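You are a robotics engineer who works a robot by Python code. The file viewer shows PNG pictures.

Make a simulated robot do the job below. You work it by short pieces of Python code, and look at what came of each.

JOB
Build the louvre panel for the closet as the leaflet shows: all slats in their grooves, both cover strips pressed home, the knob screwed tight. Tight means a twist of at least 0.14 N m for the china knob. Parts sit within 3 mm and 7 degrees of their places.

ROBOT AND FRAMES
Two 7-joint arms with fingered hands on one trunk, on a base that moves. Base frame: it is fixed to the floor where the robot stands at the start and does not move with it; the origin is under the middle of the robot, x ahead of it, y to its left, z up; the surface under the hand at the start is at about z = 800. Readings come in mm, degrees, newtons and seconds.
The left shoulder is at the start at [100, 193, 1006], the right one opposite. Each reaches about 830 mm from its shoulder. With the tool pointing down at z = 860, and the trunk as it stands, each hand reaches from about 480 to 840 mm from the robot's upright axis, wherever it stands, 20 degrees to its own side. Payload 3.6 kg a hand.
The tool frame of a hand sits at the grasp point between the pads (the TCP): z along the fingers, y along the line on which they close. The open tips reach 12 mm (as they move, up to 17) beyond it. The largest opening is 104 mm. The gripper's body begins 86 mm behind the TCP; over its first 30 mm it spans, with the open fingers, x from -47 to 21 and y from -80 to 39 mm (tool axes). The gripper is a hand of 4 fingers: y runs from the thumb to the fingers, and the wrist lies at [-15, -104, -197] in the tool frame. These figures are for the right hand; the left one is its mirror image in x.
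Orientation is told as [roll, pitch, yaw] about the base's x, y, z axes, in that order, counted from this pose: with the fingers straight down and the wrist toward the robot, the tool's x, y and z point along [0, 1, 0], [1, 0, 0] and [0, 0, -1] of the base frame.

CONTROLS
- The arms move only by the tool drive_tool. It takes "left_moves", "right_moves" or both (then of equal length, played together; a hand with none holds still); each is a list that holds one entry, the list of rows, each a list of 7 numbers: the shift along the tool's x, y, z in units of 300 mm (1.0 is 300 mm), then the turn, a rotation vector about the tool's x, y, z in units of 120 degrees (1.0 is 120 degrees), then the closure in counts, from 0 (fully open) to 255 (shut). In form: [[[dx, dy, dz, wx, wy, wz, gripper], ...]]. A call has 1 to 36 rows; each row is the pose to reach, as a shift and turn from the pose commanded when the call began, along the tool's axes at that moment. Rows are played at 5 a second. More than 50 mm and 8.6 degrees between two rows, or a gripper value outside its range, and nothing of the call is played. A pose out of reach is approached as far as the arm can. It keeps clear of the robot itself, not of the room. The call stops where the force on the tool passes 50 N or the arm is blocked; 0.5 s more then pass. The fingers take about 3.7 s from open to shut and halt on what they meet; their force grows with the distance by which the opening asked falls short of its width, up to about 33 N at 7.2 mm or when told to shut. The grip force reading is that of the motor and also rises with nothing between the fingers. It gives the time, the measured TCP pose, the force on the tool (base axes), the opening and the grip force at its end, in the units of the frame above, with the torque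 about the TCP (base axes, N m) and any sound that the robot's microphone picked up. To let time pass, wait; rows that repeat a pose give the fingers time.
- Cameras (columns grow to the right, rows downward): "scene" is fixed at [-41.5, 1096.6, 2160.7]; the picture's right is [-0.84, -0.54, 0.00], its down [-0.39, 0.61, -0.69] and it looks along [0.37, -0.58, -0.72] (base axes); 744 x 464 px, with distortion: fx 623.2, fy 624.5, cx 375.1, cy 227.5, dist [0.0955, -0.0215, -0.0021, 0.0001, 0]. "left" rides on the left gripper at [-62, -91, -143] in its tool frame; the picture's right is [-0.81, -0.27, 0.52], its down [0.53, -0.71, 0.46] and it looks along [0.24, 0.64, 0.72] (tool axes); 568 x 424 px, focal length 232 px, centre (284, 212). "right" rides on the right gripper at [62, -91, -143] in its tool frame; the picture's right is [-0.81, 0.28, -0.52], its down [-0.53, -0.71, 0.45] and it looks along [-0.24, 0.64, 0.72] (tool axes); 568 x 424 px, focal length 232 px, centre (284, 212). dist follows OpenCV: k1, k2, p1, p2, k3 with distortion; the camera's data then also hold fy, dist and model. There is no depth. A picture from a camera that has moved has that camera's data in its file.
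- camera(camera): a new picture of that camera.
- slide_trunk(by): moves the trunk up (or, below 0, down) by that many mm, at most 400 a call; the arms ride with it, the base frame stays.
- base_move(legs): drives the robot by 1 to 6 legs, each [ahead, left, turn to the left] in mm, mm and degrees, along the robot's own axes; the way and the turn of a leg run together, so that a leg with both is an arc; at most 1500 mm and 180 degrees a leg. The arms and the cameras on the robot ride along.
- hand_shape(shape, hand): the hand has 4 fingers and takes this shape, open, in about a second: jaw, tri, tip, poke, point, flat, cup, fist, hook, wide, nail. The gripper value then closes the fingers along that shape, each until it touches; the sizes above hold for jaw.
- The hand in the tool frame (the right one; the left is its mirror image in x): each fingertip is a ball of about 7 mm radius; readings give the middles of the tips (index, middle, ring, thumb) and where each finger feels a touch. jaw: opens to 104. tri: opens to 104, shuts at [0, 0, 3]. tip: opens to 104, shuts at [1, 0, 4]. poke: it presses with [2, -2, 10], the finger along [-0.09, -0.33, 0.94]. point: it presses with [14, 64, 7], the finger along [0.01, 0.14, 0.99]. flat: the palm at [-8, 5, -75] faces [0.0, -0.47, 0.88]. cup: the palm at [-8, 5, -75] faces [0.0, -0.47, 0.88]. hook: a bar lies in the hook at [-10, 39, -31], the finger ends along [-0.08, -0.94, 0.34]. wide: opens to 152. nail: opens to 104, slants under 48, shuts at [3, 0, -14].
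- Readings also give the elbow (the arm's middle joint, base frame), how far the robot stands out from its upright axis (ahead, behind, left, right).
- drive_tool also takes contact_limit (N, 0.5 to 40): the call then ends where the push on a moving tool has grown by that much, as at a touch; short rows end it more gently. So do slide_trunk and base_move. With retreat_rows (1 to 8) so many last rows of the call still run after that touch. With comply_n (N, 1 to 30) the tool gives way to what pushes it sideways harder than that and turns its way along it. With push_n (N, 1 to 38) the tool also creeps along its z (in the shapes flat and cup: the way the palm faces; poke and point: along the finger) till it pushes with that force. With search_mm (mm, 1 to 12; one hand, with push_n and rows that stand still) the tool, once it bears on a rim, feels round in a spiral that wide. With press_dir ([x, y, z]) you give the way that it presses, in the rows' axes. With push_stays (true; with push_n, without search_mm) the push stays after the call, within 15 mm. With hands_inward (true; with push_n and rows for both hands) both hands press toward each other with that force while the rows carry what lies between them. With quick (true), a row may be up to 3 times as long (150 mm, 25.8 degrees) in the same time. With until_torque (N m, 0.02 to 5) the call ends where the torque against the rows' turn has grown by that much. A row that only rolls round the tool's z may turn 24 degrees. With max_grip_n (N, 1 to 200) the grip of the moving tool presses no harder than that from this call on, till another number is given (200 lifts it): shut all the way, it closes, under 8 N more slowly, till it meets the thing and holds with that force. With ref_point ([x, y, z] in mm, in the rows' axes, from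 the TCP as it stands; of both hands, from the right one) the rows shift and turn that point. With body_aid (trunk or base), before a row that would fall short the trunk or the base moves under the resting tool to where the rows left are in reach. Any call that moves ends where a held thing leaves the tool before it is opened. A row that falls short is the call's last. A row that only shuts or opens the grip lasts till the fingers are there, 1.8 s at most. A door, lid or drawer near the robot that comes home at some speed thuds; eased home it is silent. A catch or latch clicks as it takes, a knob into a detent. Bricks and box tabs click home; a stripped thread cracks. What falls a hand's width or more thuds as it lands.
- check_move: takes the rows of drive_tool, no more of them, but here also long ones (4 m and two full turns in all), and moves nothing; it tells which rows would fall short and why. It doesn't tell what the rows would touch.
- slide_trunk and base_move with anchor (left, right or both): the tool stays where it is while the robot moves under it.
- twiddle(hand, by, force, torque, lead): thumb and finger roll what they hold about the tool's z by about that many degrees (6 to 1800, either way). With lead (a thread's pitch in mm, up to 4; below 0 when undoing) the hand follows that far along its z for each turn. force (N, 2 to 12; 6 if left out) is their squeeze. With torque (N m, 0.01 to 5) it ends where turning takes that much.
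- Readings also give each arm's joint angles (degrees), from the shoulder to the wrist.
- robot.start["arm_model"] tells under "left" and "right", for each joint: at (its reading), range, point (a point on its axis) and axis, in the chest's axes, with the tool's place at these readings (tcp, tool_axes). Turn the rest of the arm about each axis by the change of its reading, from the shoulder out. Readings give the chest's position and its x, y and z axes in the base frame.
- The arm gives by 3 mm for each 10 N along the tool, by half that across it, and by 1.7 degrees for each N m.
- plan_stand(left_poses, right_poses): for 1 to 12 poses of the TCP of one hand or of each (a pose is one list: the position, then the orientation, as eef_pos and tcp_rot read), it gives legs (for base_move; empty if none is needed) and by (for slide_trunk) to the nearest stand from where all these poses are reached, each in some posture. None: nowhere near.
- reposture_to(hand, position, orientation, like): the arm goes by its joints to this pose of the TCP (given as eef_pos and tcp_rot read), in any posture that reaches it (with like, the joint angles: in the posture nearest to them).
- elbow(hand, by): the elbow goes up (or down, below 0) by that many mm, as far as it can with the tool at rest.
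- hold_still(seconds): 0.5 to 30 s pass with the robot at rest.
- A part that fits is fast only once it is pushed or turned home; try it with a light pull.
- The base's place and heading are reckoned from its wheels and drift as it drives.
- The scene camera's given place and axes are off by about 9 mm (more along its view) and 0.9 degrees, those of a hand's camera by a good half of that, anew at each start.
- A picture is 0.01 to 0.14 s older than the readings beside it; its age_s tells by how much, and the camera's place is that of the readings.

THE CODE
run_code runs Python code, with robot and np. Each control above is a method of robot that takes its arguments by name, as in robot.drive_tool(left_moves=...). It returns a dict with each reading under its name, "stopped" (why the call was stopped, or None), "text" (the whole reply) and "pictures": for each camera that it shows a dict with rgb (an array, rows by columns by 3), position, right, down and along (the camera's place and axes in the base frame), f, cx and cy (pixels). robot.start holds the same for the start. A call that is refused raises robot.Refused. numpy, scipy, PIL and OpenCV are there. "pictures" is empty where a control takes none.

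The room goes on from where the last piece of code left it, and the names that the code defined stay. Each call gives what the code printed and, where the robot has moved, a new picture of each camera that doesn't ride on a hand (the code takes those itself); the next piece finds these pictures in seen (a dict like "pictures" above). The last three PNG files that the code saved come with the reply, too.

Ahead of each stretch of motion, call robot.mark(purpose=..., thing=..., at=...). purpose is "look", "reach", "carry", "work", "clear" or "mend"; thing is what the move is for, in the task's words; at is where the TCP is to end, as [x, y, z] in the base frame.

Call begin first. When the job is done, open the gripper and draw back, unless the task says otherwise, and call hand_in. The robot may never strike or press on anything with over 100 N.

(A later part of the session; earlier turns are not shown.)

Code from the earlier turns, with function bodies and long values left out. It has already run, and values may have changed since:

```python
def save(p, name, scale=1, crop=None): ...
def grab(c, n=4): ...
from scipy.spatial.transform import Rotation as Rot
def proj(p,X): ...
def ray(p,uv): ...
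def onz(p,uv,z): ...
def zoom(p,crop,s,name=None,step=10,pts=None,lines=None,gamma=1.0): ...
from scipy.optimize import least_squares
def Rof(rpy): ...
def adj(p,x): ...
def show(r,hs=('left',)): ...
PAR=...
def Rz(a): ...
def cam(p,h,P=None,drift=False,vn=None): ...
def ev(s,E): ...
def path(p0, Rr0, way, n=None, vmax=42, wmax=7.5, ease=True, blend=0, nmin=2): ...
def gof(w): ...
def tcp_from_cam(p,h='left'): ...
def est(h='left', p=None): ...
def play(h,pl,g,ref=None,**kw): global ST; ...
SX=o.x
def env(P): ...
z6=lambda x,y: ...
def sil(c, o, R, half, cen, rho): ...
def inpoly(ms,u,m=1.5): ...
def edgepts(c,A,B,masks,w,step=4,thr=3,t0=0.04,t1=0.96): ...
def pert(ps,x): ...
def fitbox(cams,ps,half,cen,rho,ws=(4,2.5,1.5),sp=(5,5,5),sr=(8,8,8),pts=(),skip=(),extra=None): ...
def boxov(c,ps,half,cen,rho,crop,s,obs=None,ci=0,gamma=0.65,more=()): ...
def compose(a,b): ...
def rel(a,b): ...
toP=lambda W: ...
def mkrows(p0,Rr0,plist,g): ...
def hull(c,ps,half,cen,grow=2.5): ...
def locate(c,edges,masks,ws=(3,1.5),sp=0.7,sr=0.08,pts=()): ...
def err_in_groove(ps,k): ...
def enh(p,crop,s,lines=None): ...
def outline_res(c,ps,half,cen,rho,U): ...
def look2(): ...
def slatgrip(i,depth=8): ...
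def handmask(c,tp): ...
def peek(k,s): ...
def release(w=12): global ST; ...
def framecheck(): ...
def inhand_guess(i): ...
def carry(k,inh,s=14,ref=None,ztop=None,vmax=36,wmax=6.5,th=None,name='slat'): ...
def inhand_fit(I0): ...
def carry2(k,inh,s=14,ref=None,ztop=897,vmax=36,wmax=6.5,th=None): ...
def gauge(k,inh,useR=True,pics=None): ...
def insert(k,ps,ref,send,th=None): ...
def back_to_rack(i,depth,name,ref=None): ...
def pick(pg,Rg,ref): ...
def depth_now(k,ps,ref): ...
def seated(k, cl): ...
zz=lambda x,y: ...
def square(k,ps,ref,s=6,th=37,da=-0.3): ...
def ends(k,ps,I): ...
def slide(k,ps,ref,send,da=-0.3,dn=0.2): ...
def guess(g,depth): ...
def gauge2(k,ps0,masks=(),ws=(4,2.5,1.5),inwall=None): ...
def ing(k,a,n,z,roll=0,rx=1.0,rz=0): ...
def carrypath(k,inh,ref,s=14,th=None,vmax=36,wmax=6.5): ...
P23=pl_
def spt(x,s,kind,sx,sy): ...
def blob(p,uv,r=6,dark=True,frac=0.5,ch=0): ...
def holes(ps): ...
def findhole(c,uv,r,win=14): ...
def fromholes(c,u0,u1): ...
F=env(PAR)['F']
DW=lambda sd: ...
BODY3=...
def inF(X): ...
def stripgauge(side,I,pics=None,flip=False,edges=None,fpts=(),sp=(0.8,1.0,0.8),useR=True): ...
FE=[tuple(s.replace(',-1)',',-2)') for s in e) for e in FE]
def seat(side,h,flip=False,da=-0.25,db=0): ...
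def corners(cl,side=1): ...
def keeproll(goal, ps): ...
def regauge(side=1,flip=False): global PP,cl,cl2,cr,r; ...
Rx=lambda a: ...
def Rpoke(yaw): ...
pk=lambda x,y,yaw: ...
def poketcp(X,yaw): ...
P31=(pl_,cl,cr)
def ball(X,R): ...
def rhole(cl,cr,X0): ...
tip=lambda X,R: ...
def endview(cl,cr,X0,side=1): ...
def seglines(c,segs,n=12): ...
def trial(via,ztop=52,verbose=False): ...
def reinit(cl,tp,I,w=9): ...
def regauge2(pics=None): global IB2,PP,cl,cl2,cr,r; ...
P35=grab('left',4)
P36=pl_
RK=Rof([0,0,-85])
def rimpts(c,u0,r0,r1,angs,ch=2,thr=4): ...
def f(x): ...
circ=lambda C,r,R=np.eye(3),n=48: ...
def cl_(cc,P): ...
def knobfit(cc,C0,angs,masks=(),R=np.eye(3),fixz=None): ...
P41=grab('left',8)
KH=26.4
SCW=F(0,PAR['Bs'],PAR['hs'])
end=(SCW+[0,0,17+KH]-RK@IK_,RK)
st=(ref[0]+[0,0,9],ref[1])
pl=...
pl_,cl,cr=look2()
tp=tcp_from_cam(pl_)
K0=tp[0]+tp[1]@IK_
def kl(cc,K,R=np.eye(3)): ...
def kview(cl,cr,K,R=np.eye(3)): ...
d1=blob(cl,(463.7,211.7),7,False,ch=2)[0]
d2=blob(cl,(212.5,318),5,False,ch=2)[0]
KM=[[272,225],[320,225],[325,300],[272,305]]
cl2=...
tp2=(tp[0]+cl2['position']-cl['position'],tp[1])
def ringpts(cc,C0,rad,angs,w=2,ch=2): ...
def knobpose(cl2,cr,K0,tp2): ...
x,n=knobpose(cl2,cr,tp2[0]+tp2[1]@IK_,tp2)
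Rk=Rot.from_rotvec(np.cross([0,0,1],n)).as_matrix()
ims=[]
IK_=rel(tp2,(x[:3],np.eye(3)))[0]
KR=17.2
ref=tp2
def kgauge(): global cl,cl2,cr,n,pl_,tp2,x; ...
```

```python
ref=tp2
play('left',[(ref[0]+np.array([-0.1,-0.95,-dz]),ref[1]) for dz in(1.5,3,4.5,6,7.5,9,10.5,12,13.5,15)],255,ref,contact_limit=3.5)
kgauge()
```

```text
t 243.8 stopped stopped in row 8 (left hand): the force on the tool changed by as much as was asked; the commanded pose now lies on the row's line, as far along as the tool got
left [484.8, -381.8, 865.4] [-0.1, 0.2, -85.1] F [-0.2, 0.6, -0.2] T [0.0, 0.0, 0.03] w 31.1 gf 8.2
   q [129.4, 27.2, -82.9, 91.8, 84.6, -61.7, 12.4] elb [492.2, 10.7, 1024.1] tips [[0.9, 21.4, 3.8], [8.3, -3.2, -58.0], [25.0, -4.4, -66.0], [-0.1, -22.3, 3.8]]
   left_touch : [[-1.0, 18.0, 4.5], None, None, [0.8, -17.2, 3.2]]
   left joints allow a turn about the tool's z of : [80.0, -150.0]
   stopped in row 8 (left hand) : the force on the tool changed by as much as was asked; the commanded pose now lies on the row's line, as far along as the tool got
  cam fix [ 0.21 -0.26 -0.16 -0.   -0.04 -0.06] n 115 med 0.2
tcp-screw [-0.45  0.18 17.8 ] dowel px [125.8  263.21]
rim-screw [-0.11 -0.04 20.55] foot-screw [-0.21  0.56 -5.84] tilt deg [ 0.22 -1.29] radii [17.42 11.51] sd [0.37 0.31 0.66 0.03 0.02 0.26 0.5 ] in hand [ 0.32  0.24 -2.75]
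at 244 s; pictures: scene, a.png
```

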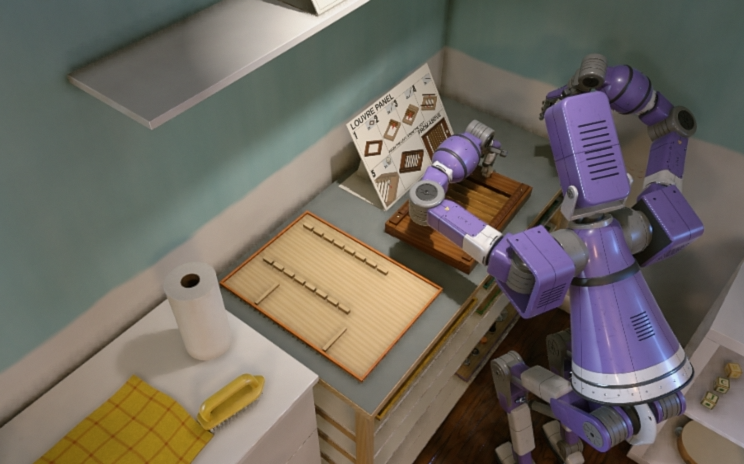

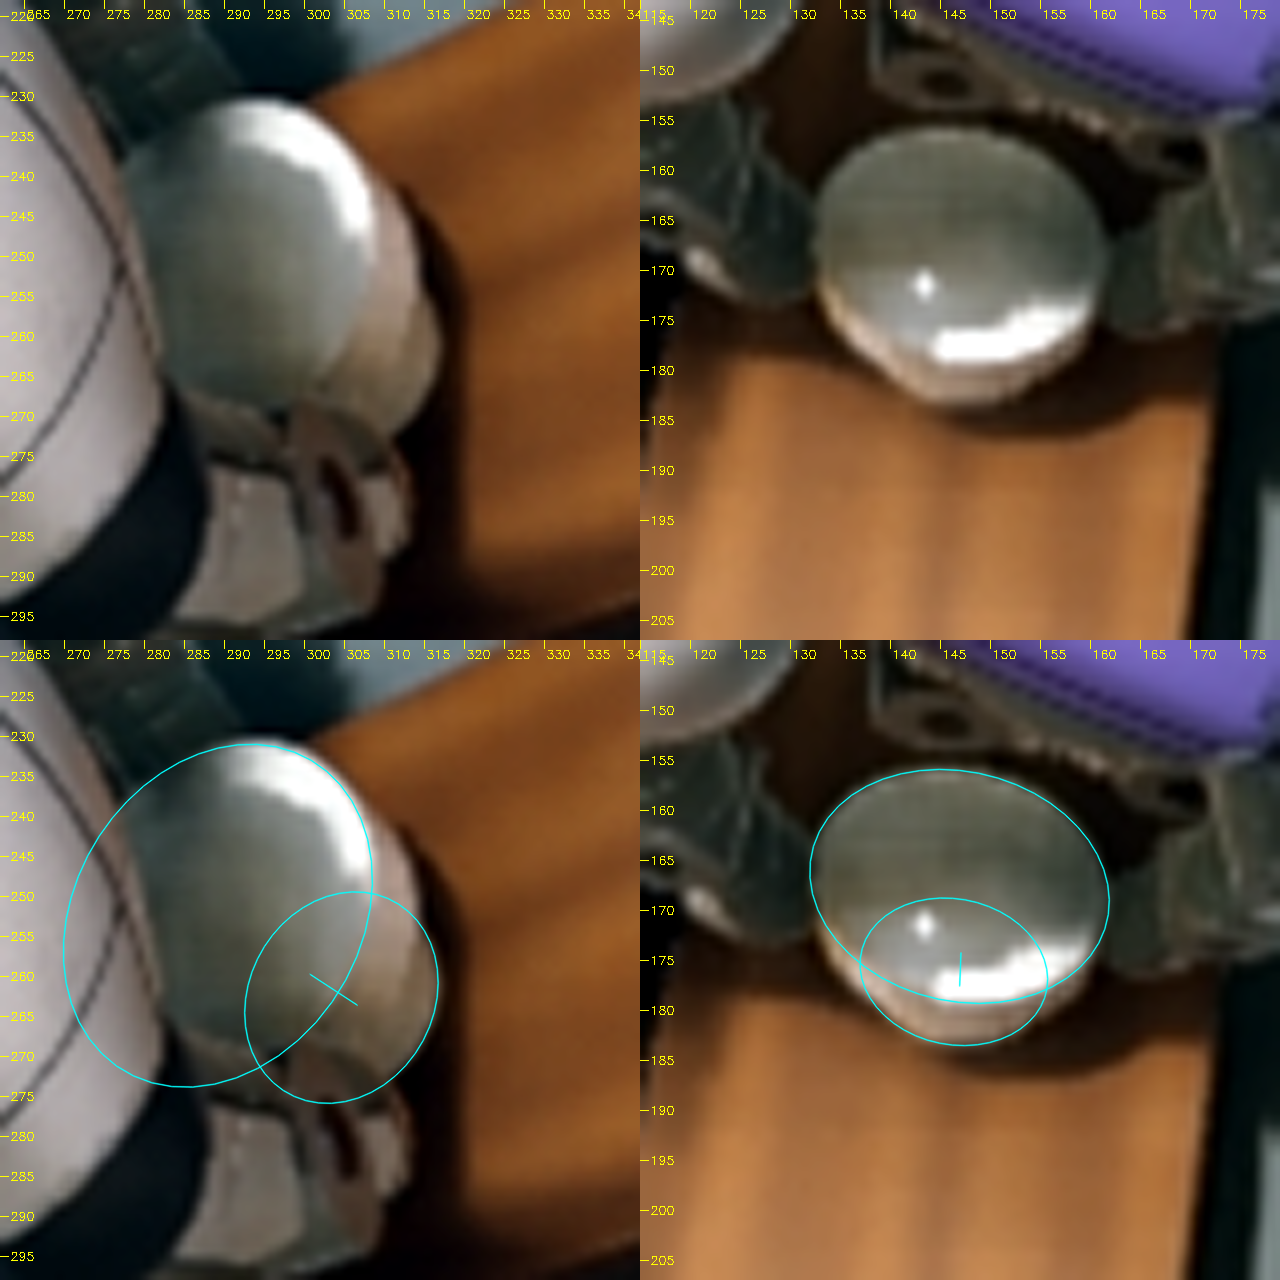

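```python
x_start=x.copy()
robot.mark(purpose='work',thing='knob',at=(tp2[0]-[0,0,4]).tolist())
ST=robot.twiddle(hand='left',by=360,force=8,torque=0.17,lead=1.25);show(ST);print(ST['text'][-700:])
kgauge()
```

```text
t 266.2 stopped None
left [485.3, -379.9, 863.4] [-0.1, 0.2, -85.0] F [0.3, 0.0, 0.1] T [0.01, 0.0, -0.02] w 40.6 gf 0.0
   q [129.2, 27.2, -83.0, 91.7, 84.5, -61.6, 12.3] elb [491.1, 13.1, 1021.7] tips [[-0.7, 26.3, 3.5], [8.9, -2.7, -51.4], [24.4, -4.7, -60.3], [1.1, -27.2, 1.9]]
   fingers rolled : 357.0
   strokes : 11
t_eef_pos: [340.1, -490.3, 1030.5]
right_tcp_rot: [-2.2, 9.8, -29.2]
right_contact_force: [-0.7, -0.2, 0.4]
right_wrist_torque: [-0.04, 0.0, 0.0]
right_width: 103.4
right_finger_force: 0.1
right_shape: jaw
right_fingertips: [[5.7, 58.1, 2.8], [-11.5, 58.6, 3.5], [-27.5, 58.9, -0.4], [0.3, -58.9, 2.2]]
right_joint angles: [146.6, 49.0, -70.6, 101.9, -93.0, 104.6, -131.6]
right_elbow: [49.7, -560.2, 1091.3]
trunk travel left (down, up): [-237.0, 299.0]
robot x, y, heading: [-0.1, -46.3, -31.6]
stands out: [643.0, 293.0, 376.0, 483.0]
chest position: [72.0, -93.3, 1021.4]
chest axes: [[0.6779, -0.4136, -0.6078], [0.5209, 0.8536, 0.0], [0.5188, -0.3166, 0.7941]]
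fingers rolled: 357.0
strokes: 11
  cam fix [-0.16 -0.3  -0.64  0.01 -0.04 -0.05] n 114 med 0.2
tcp-screw [ 0.13  0.1  16.52] dowel px [125.79 263.23]
rim-screw [ 0.1  -0.08 19.22] foot-screw [-0.29  0.23 -7.18] tilt deg [ 0.83 -0.67] radii [17.33 11.39] sd [0.36 0.27 0.63 0.03 0.01 0.24 0.48] in hand [-0.05  0.17 -2.7 ]
at 266 s; pictures: scene, a.png
```

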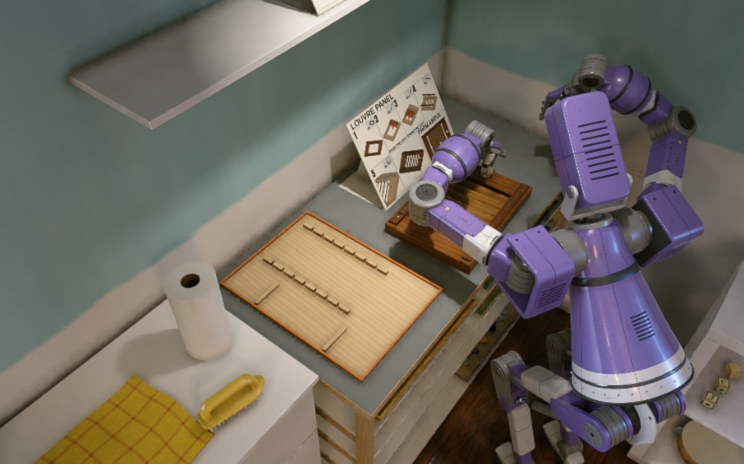

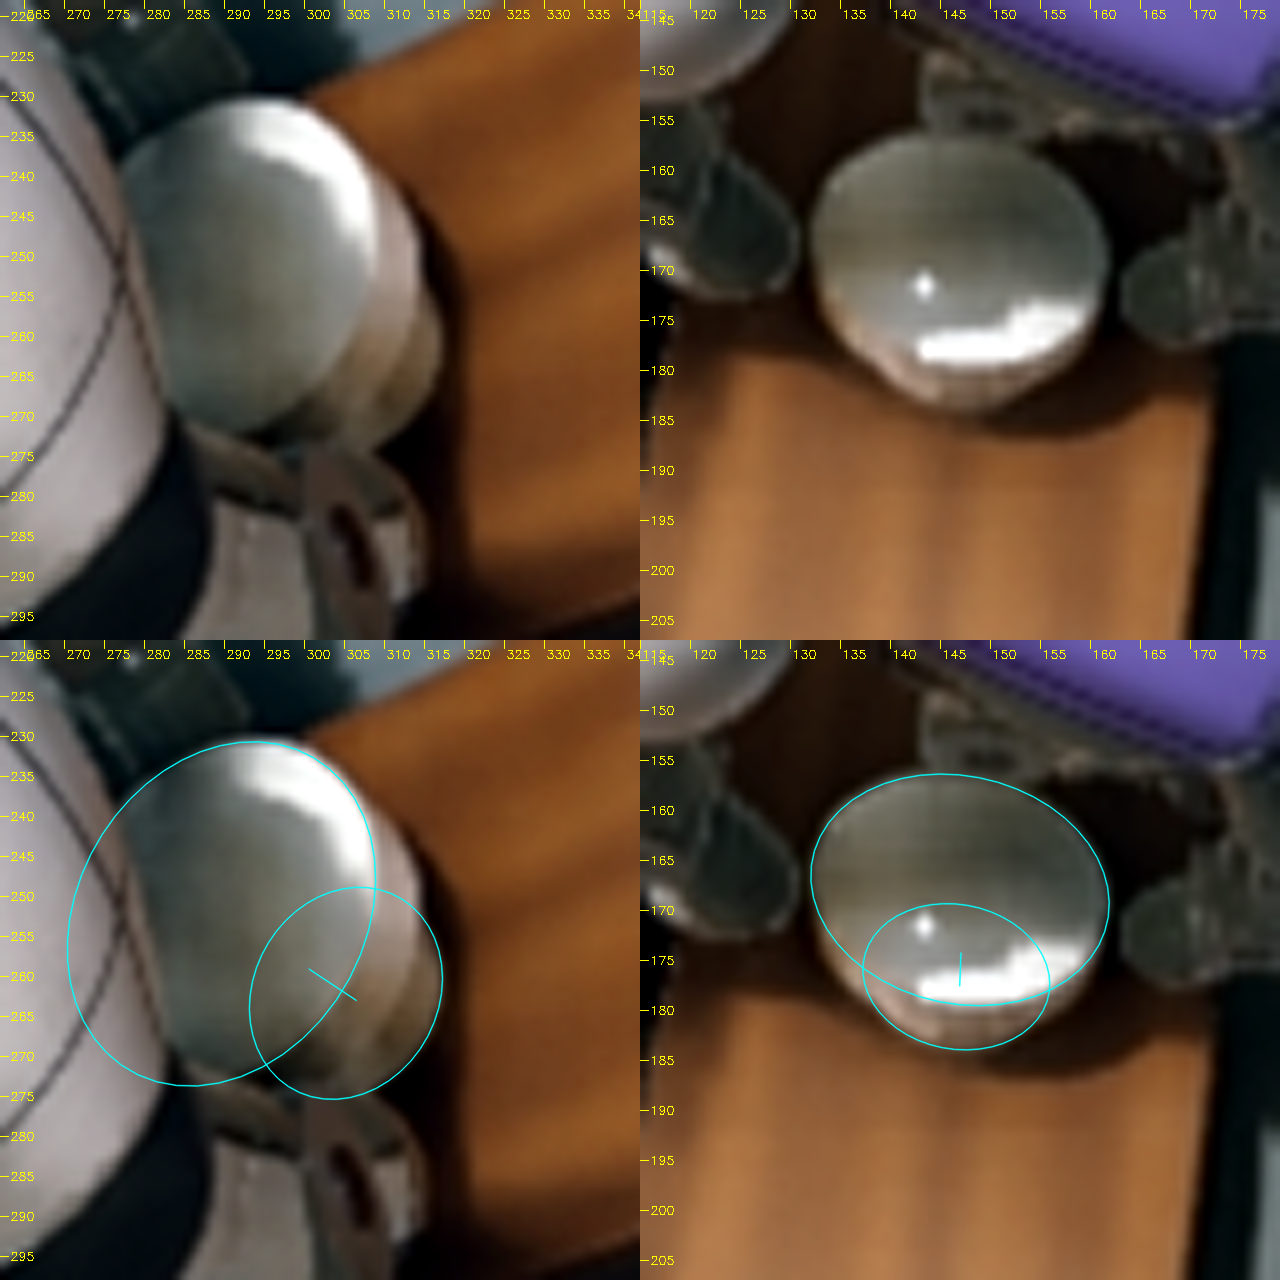

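```python
IK_=rel(tp2,(x[:3],np.eye(3)))[0]
ST=robot.twiddle(hand='left',by=950,force=8,torque=0.19,lead=1.25);show(ST)
kgauge()
```

```text
t 320.1 stopped None
left [485.0, -380.2, 863.0] [-0.1, 0.0, -84.9] F [-0.2, -0.4, -0.9] T [-0.04, 0.0, -0.02] w 32.4 gf 0.0
   q [129.1, 27.2, -83.0, 91.9, 84.2, -61.5, 12.8] elb [491.0, 9.1, 1023.7] tips [[-5.8, 25.4, 4.1], [8.0, -3.5, -49.8], [24.8, -6.1, -58.7], [6.5, -25.3, 3.7]]
   left_mean force : [0.17, 0.7, -0.08]
   right_mean force : [-0.01, 0.02, -0.09]
   fingers rolled : 948.0
   strokes : 26
  cam fix [ 5.37 -1.36 -2.66  0.01 -0.08  0.04] n 25 med 0.51
tcp-screw [ 5.49 -1.66 14.17] dowel px [125.78 266.61]
rim-screw [ 7.58 -3.54 16.88] foot-screw [ 8.07 -2.76 -9.51] tilt deg [-1.07 -1.69] radii [16.37 11.3 ] sd [0.85 0.65 1.5  0.07 0.07 0.53 0.7 ] in hand [ 1.91  2.04 -2.72]
at 320 s; pictures: scene, a.png
```

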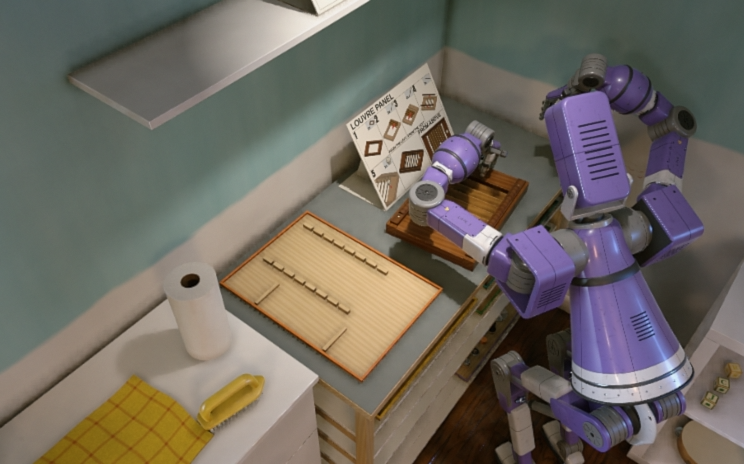

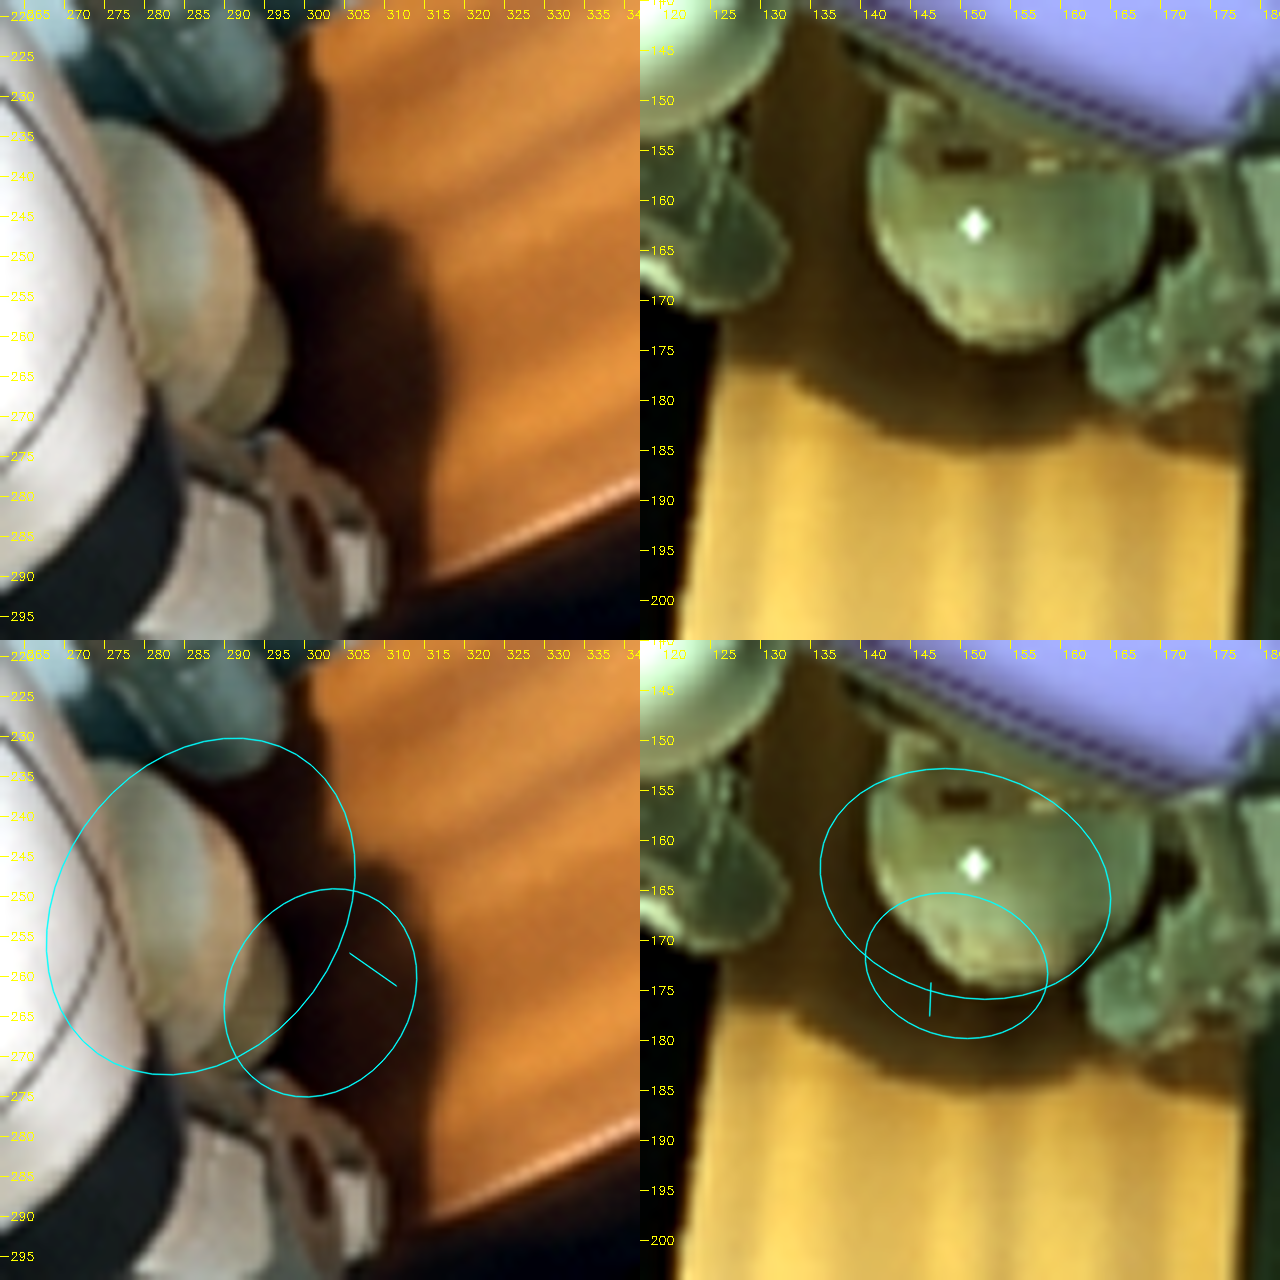

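```python
print(ST['text'][:900])
pl_,cl,cr=look2();P43=(pl_,cl,cr);S43=grab('scene',10)
E=env(PAR);segs=[(ev(e[0],E),ev(e[1],E)) for e in FE]
zoom(cl,(150,100,568,424),3,'a.png',20,gamma=0.7,lines=seglines(cl,segs))
zoom(cr,(0,30,240,300),4.5,'b.png',20,gamma=0.7,lines=seglines(cr,segs))
Sc=adj(S43,SX);zoom(Sc,(370,130,540,280),7,'c.png',20,gamma=0.7,lines=seglines(Sc,segs))
```

```text
time: 320.1
left_eef_pos: [485.0, -380.2, 863.0]
left_tcp_rot: [-0.1, 0.0, -84.9]
left_contact_force: [-0.2, -0.4, -0.9]
left_mean force: [0.17, 0.7, -0.08]
left_wrist_torque: [-0.04, 0.0, -0.02]
left_width: 32.4
left_finger_force: 0.0
left_shape: tip
left_fingertips: [[-5.8, 25.4, 4.1], [8.0, -3.5, -49.8], [24.8, -6.1, -58.7], [6.5, -25.3, 3.7]]
left_joint angles: [129.1, 27.2, -83.0, 91.9, 84.2, -61.5, 12.8]
left_elbow: [491.0, 9.1, 1023.7]
right_eef_pos: [340.1, -490.3, 1030.5]
right_tcp_rot: [-2.2, 9.8, -29.2]
right_contact_force: [0.8, -1.0, -0.5]
right_mean force: [-0.01, 0.02, -0.09]
right_wrist_torque: [-0.02, -0.01, -0.02]
right_width: 103.4
right_finger_force: 0.0
right_shape: jaw
right_fingertips: [[5.7, 58.1, 2.8], [-11.5, 58.6, 3.5], [-27.5, 58.9, -0.4], [0.3, -58.9, 2.2]]
right_joint angles: [146.6, 49.0, -70.6, 101.9, -93.0, 104.6, -131.6]
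right_elbow: [49.7, -560.2, 1091.
at 320 s; pictures: a.png, b.png, c.png
```

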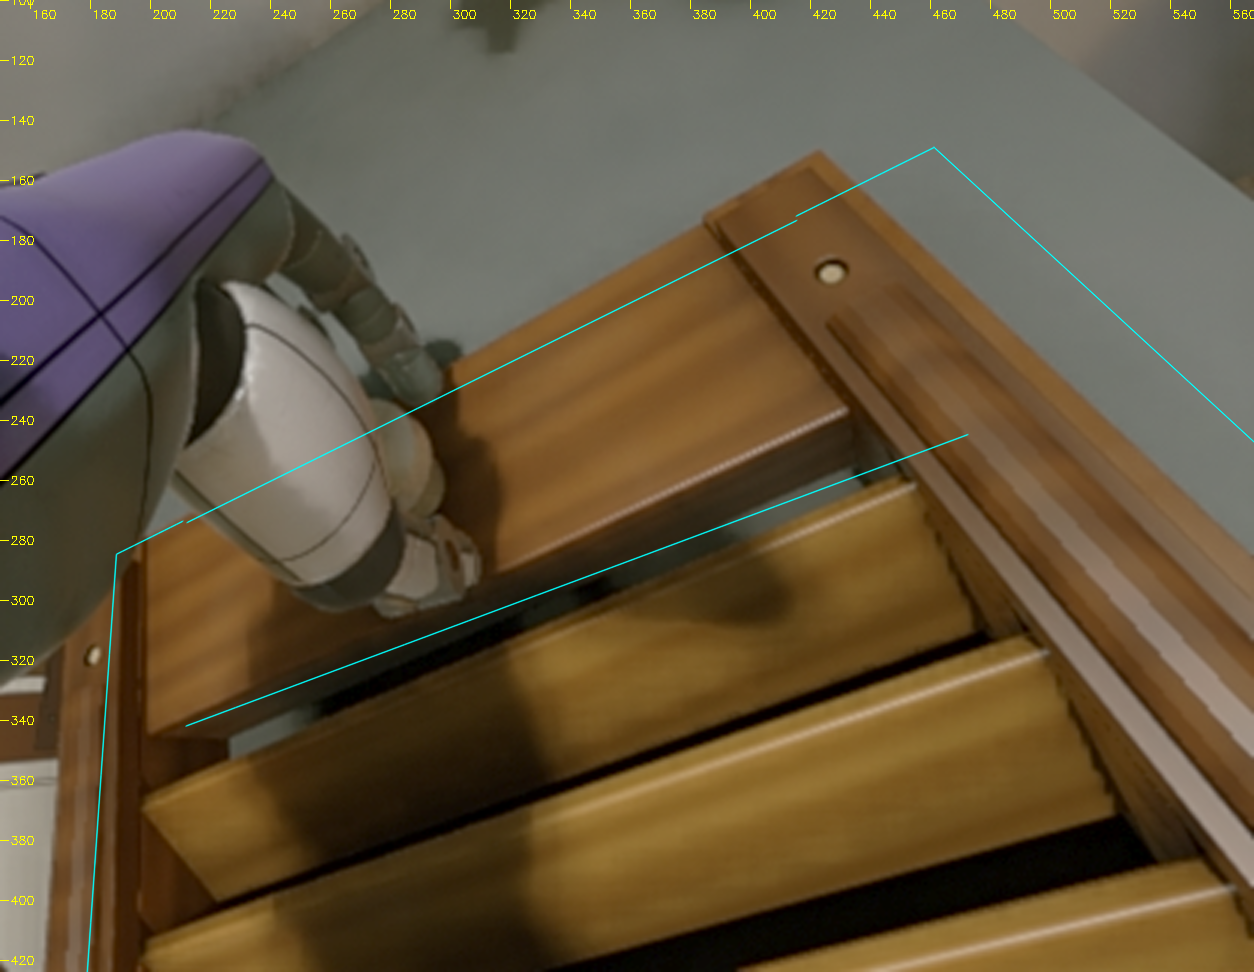

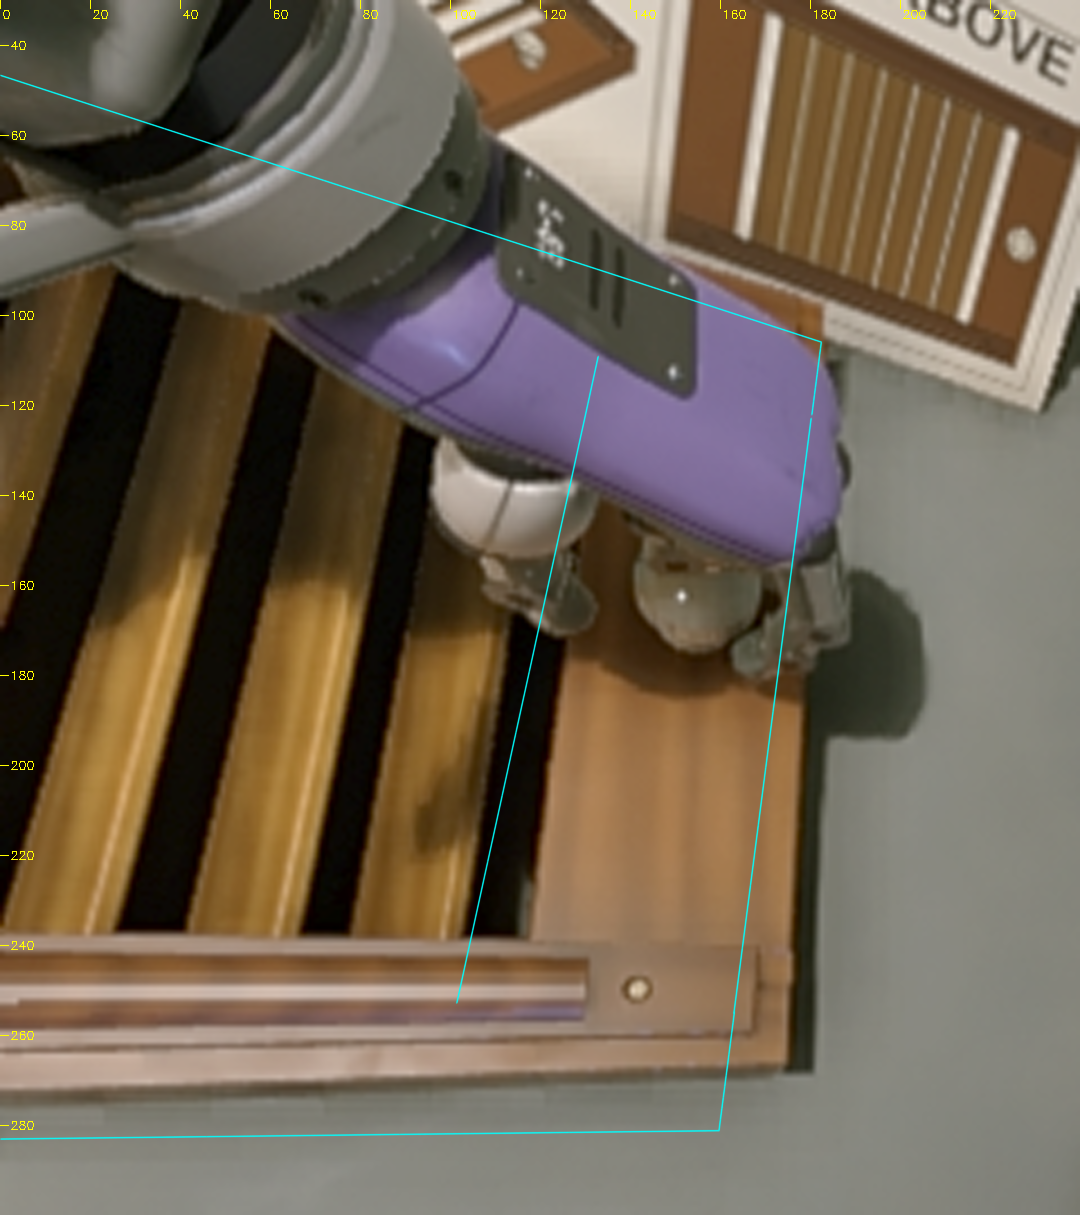

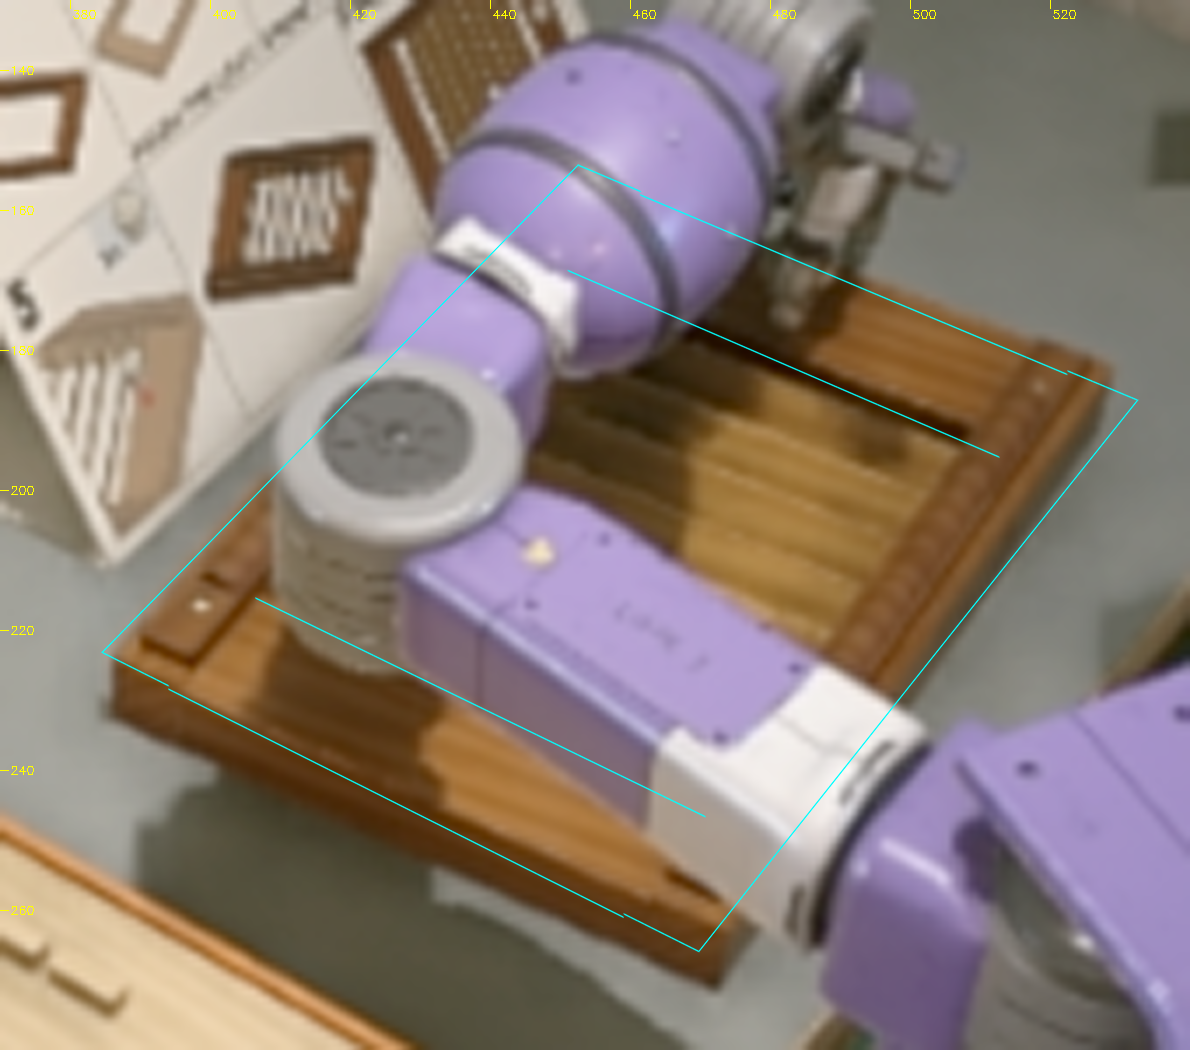

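```python
PAR0=dict(PAR)
def refit_frame(cl,cr,guess):
    global F,SCW
    d1=blob(cl,guess[0],8,False,ch=2)[0];d2=blob(cl,guess[1],6,False,ch=2)[0];d3=blob(cr,guess[2],5,False,ch=2)[0]
    def f(x):
        P=dict(PAR);P['fx'],P['fy'],P['fa']=x[:3];F_=env(P)['F'];c2=adj(cl,x[3:9])
        return np.r_[(proj(c2,F_(-123.5,-159.5,8.3))-d1)/.3,(proj(c2,F_(123.4,-159.4,8.3))-d2)/.3,(proj(cr,F_(-123.5,-159.5,8.3))-d3)/.3,x[3:6]/.7,x[6:9]/.07]
    o=least_squares(f,np.r_[PAR['fx'],PAR['fy'],PAR['fa'],np.zeros(6)]);PAR['fx'],PAR['fy'],PAR['fa']=o.x[:3];F=env(PAR)['F'];SCW=F(0,PAR['Bs'],PAR['hs'])
    print('frame',o.x,'moved',PAR['fx']-PAR0['fx'],PAR['fy']-PAR0['fy'],PAR['fa']-PAR0['fa'],'screw',SCW,'corner',F(144.2,-199.3));return adj(cl,o.x[3:9])
cl2=refit_frame(cl,cr,[(427,191),(181,318.5),(141.7,249.7)])
tp=tcp_from_cam(pl_);tp2=(tp[0]+cl2['position']-cl['position'],tp[1])
K0=SCW+[0,0,17.5]
for cc,angs in((cl2,np.arange(-85,30,8)),(cr,np.arange(45,135,8))):
    U=ringpts(cc,K0,17.3,angs,w=2.5)
    def f(z): return [np.linalg.norm(onz(cc,u,z[0])[:2]-SCW[:2])-17.35 for u in U]
    o=least_squares(f,[K0[2]],loss='soft_l1',f_scale=0.3);print('rim height over screw tip',o.x-SCW[2],np.round(o.fun,1))
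u=proj(cr,K0).astype(int)
save(np.vstack([np.hstack([enh(cl2,(252,218,316,282),10,kl(cl2,K0) if o_ else None),enh(cr,(u[0]-20,u[1]-16,u[0]+20,u[1]+24),16,kl(cr,K0) if o_ else None)]) for o_ in(0,1)]),'a.png')
```

```text
frame [ 498.09 -223.02    1.34   -0.05    0.04   -0.27    0.01    0.01   -0.  ] moved 8.153394067734041 -8.192536725494165 3.1495589899501595 screw [ 501.97 -388.71  847.74] corner [ 646.91 -418.89  838.76]
rim height over screw tip [17.38] [ 1.5  0.1 -0.1 -0.   0.   0.2  0.9 -0.2  0.2 -0.1 -0.   0.2  0. ]
rim height over screw tip [17.05] [ 2.1 -0.2 -0.3  2.4 -1.3 -1.6  0.3  0.   0.8 -0.1]
at 320 s; pictures: a.png
```

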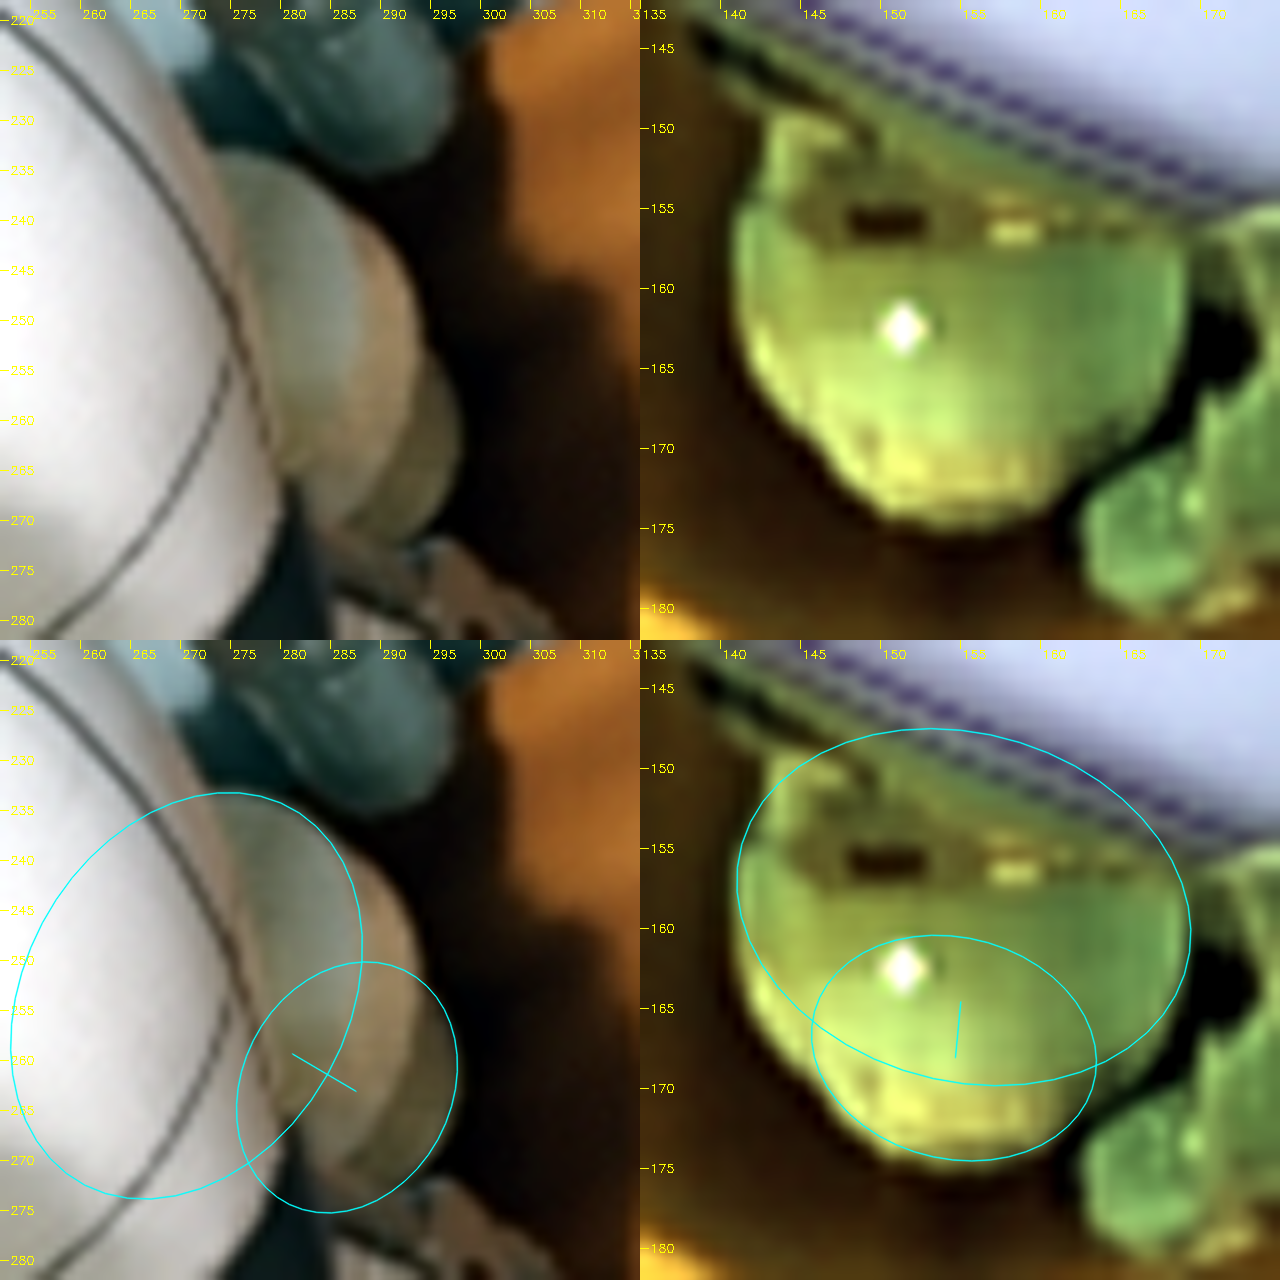

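```python
ref=tp2;print(ref[0]-SCW)
RK2=Rof([0,0,-35]);gK=SCW+[0,0,17.3-4.6]-RK2@np.array([1.3,-0.5,3.4])
robot.mark(purpose='mend',thing='knob',at=gK.tolist())
play('left',[(ref[0]+[0,0,13],ref[1]),(ref[0]+[5,-3,26],Rz(7)@ref[1]),(ref[0]+[12,-7,32],Rz(14)@ref[1])],gof(44),ref)
ST=robot.hand_shape(shape='tri',hand='left');show(ST)
ref=est('left')
pl=path(*ref,[(gK+[0,0,24],Rof([0,0,-50])),(gK+[0,0,4],RK2)],n=9,blend=10,ease=False)
play('left',pl,list(np.linspace(gof(96),gof(48),9)),ref)
pl_,cl,cr=look2();tp=tcp_from_cam(pl_);print(tp[0]-gK)
K1,U=knobfit(cl,SCW+[0,0,17.3],np.arange(-90,50,8));print(K1-SCW,rel(tp,(K1,np.eye(3)))[0])
save(zoom(cl,(255,205,345,305),9,None,10,pts=U,lines=cl_(cl,circ(K1,KR)),gamma=0.7),'a.png')
```

```text
[-17.2    7.97  16.56]
t 321.2 stopped None
left [496.7, -387.7, 896.0] [-0.4, 0.1, -71.0] F [0.2, 0.7, -0.2] T [0.02, 0.0, 0.02] w 42.4 gf 0.1
   q [133.4, 25.1, -83.1, 91.1, 78.6, -66.4, 29.6] elb [489.6, 0.1, 1043.4] tips [[-0.1, 29.4, 3.7], [8.2, -4.5, -47.9], [25.4, -6.3, -55.3], [-0.5, -30.1, 3.1]]
   left joints allow a turn about the tool's z of : [80.0, -130.0]
t 322.1 stopped None
left [495.2, -387.8, 895.5] [-0.3, 0.0, -71.1] F [0.4, -0.1, 0.8] T [0.0, -0.02, 0.01] w 95.4 gf 0.0
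   q [133.4, 25.2, -83.1, 91.3, 78.5, -66.3, 29.5] elb [489.6, 0.1, 1043.4] tips [[-7.0, 55.4, 2.9], [8.4, 54.9, 4.4], [25.4, -6.3, -55.3], [-0.1, -58.3, 0.8]]
t 324.7 stopped None
left [503.1, -389.2, 867.4] [-0.4, -0.1, -34.9] F [0.3, -0.4, -0.2] T [-0.03, 0.02, 0.04] w 64.7 gf 0.1
   q [135.6, 18.8, -90.5, 93.8, 62.4, -80.0, 74.5] elb [480.5, -29.7, 1054.4] tips [[-9.1, 53.4, 5.3], [9.2, 31.9, 3.5], [25.3, -7.1, -55.6], [-0.3, -33.8, 3.4]]
   left joints allow a turn about the tool's z of : [120.0, -90.0]
[-1.   -1.45  4.51]
[-1.52 -1.79 17.3 ] [ 0.74 -0.74  3.31]
at 325 s; pictures: scene, a.png
```

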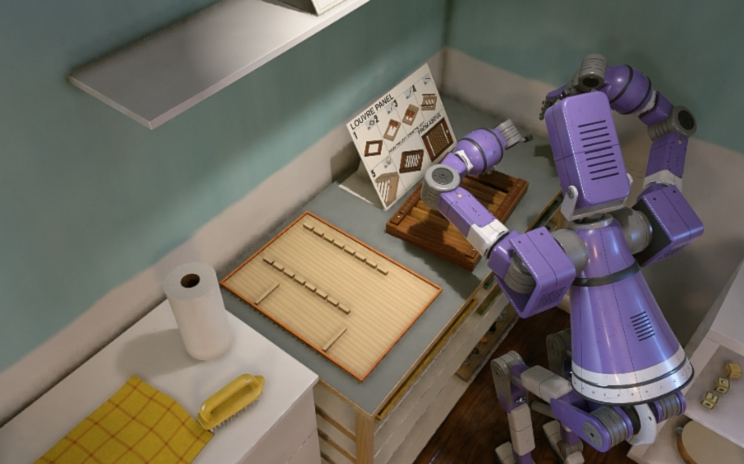

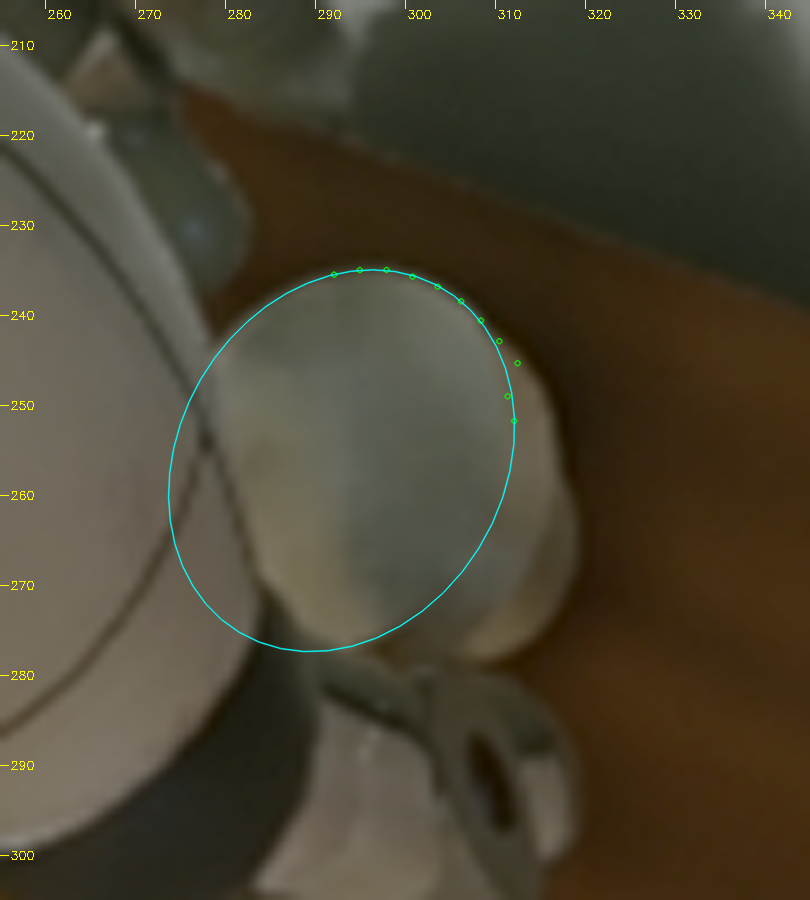

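```python
zoom(cl,(150,100,450,350),3,'b.png',20,gamma=0.7)
g2=tp[0]+tp[1]@np.array([0.7,0,4.4])
play('left',[(tp[0]+(g2-tp[0])*s,RK2) for s in(0.6,1,1)],[gof(46),gof(43),gof(41)],tp)
pl_,cl,cr=look2();tp=tcp_from_cam(pl_);print(tp[0]-gK)
K1,U=knobfit(cl,SCW+[0,0,17.3],np.arange(-110,-30,6));print(K1-SCW,rel(tp,(K1,np.eye(3)))[0])
save(zoom(cl,(245,190,345,305),8,None,10,pts=U,lines=cl_(cl,circ(K1,KR)),gamma=0.7),'a.png')
```

```text
t 326.7 stopped None
left [503.3, -390.6, 863.0] [0.1, -0.4, -35.1] F [-0.8, 0.4, -0.7] T [0.02, 0.0, -0.02] w 38.9 gf 0.0
   q [135.3, 18.6, -90.9, 93.9, 61.7, -80.0, 74.5] elb [482.1, -33.3, 1050.0] tips [[-8.1, 27.7, 4.8], [8.6, 28.0, 3.1], [24.8, -7.0, -55.5], [0.7, -28.2, 2.9]]
   left joints allow a turn about the tool's z of : [120.0, -90.0]
[ 2.88  0.92 -0.62]
[ 1.33  0.4  17.3 ] [-0.01 -1.45 -1.83]
at 327 s; pictures: scene, b.png, a.png
```

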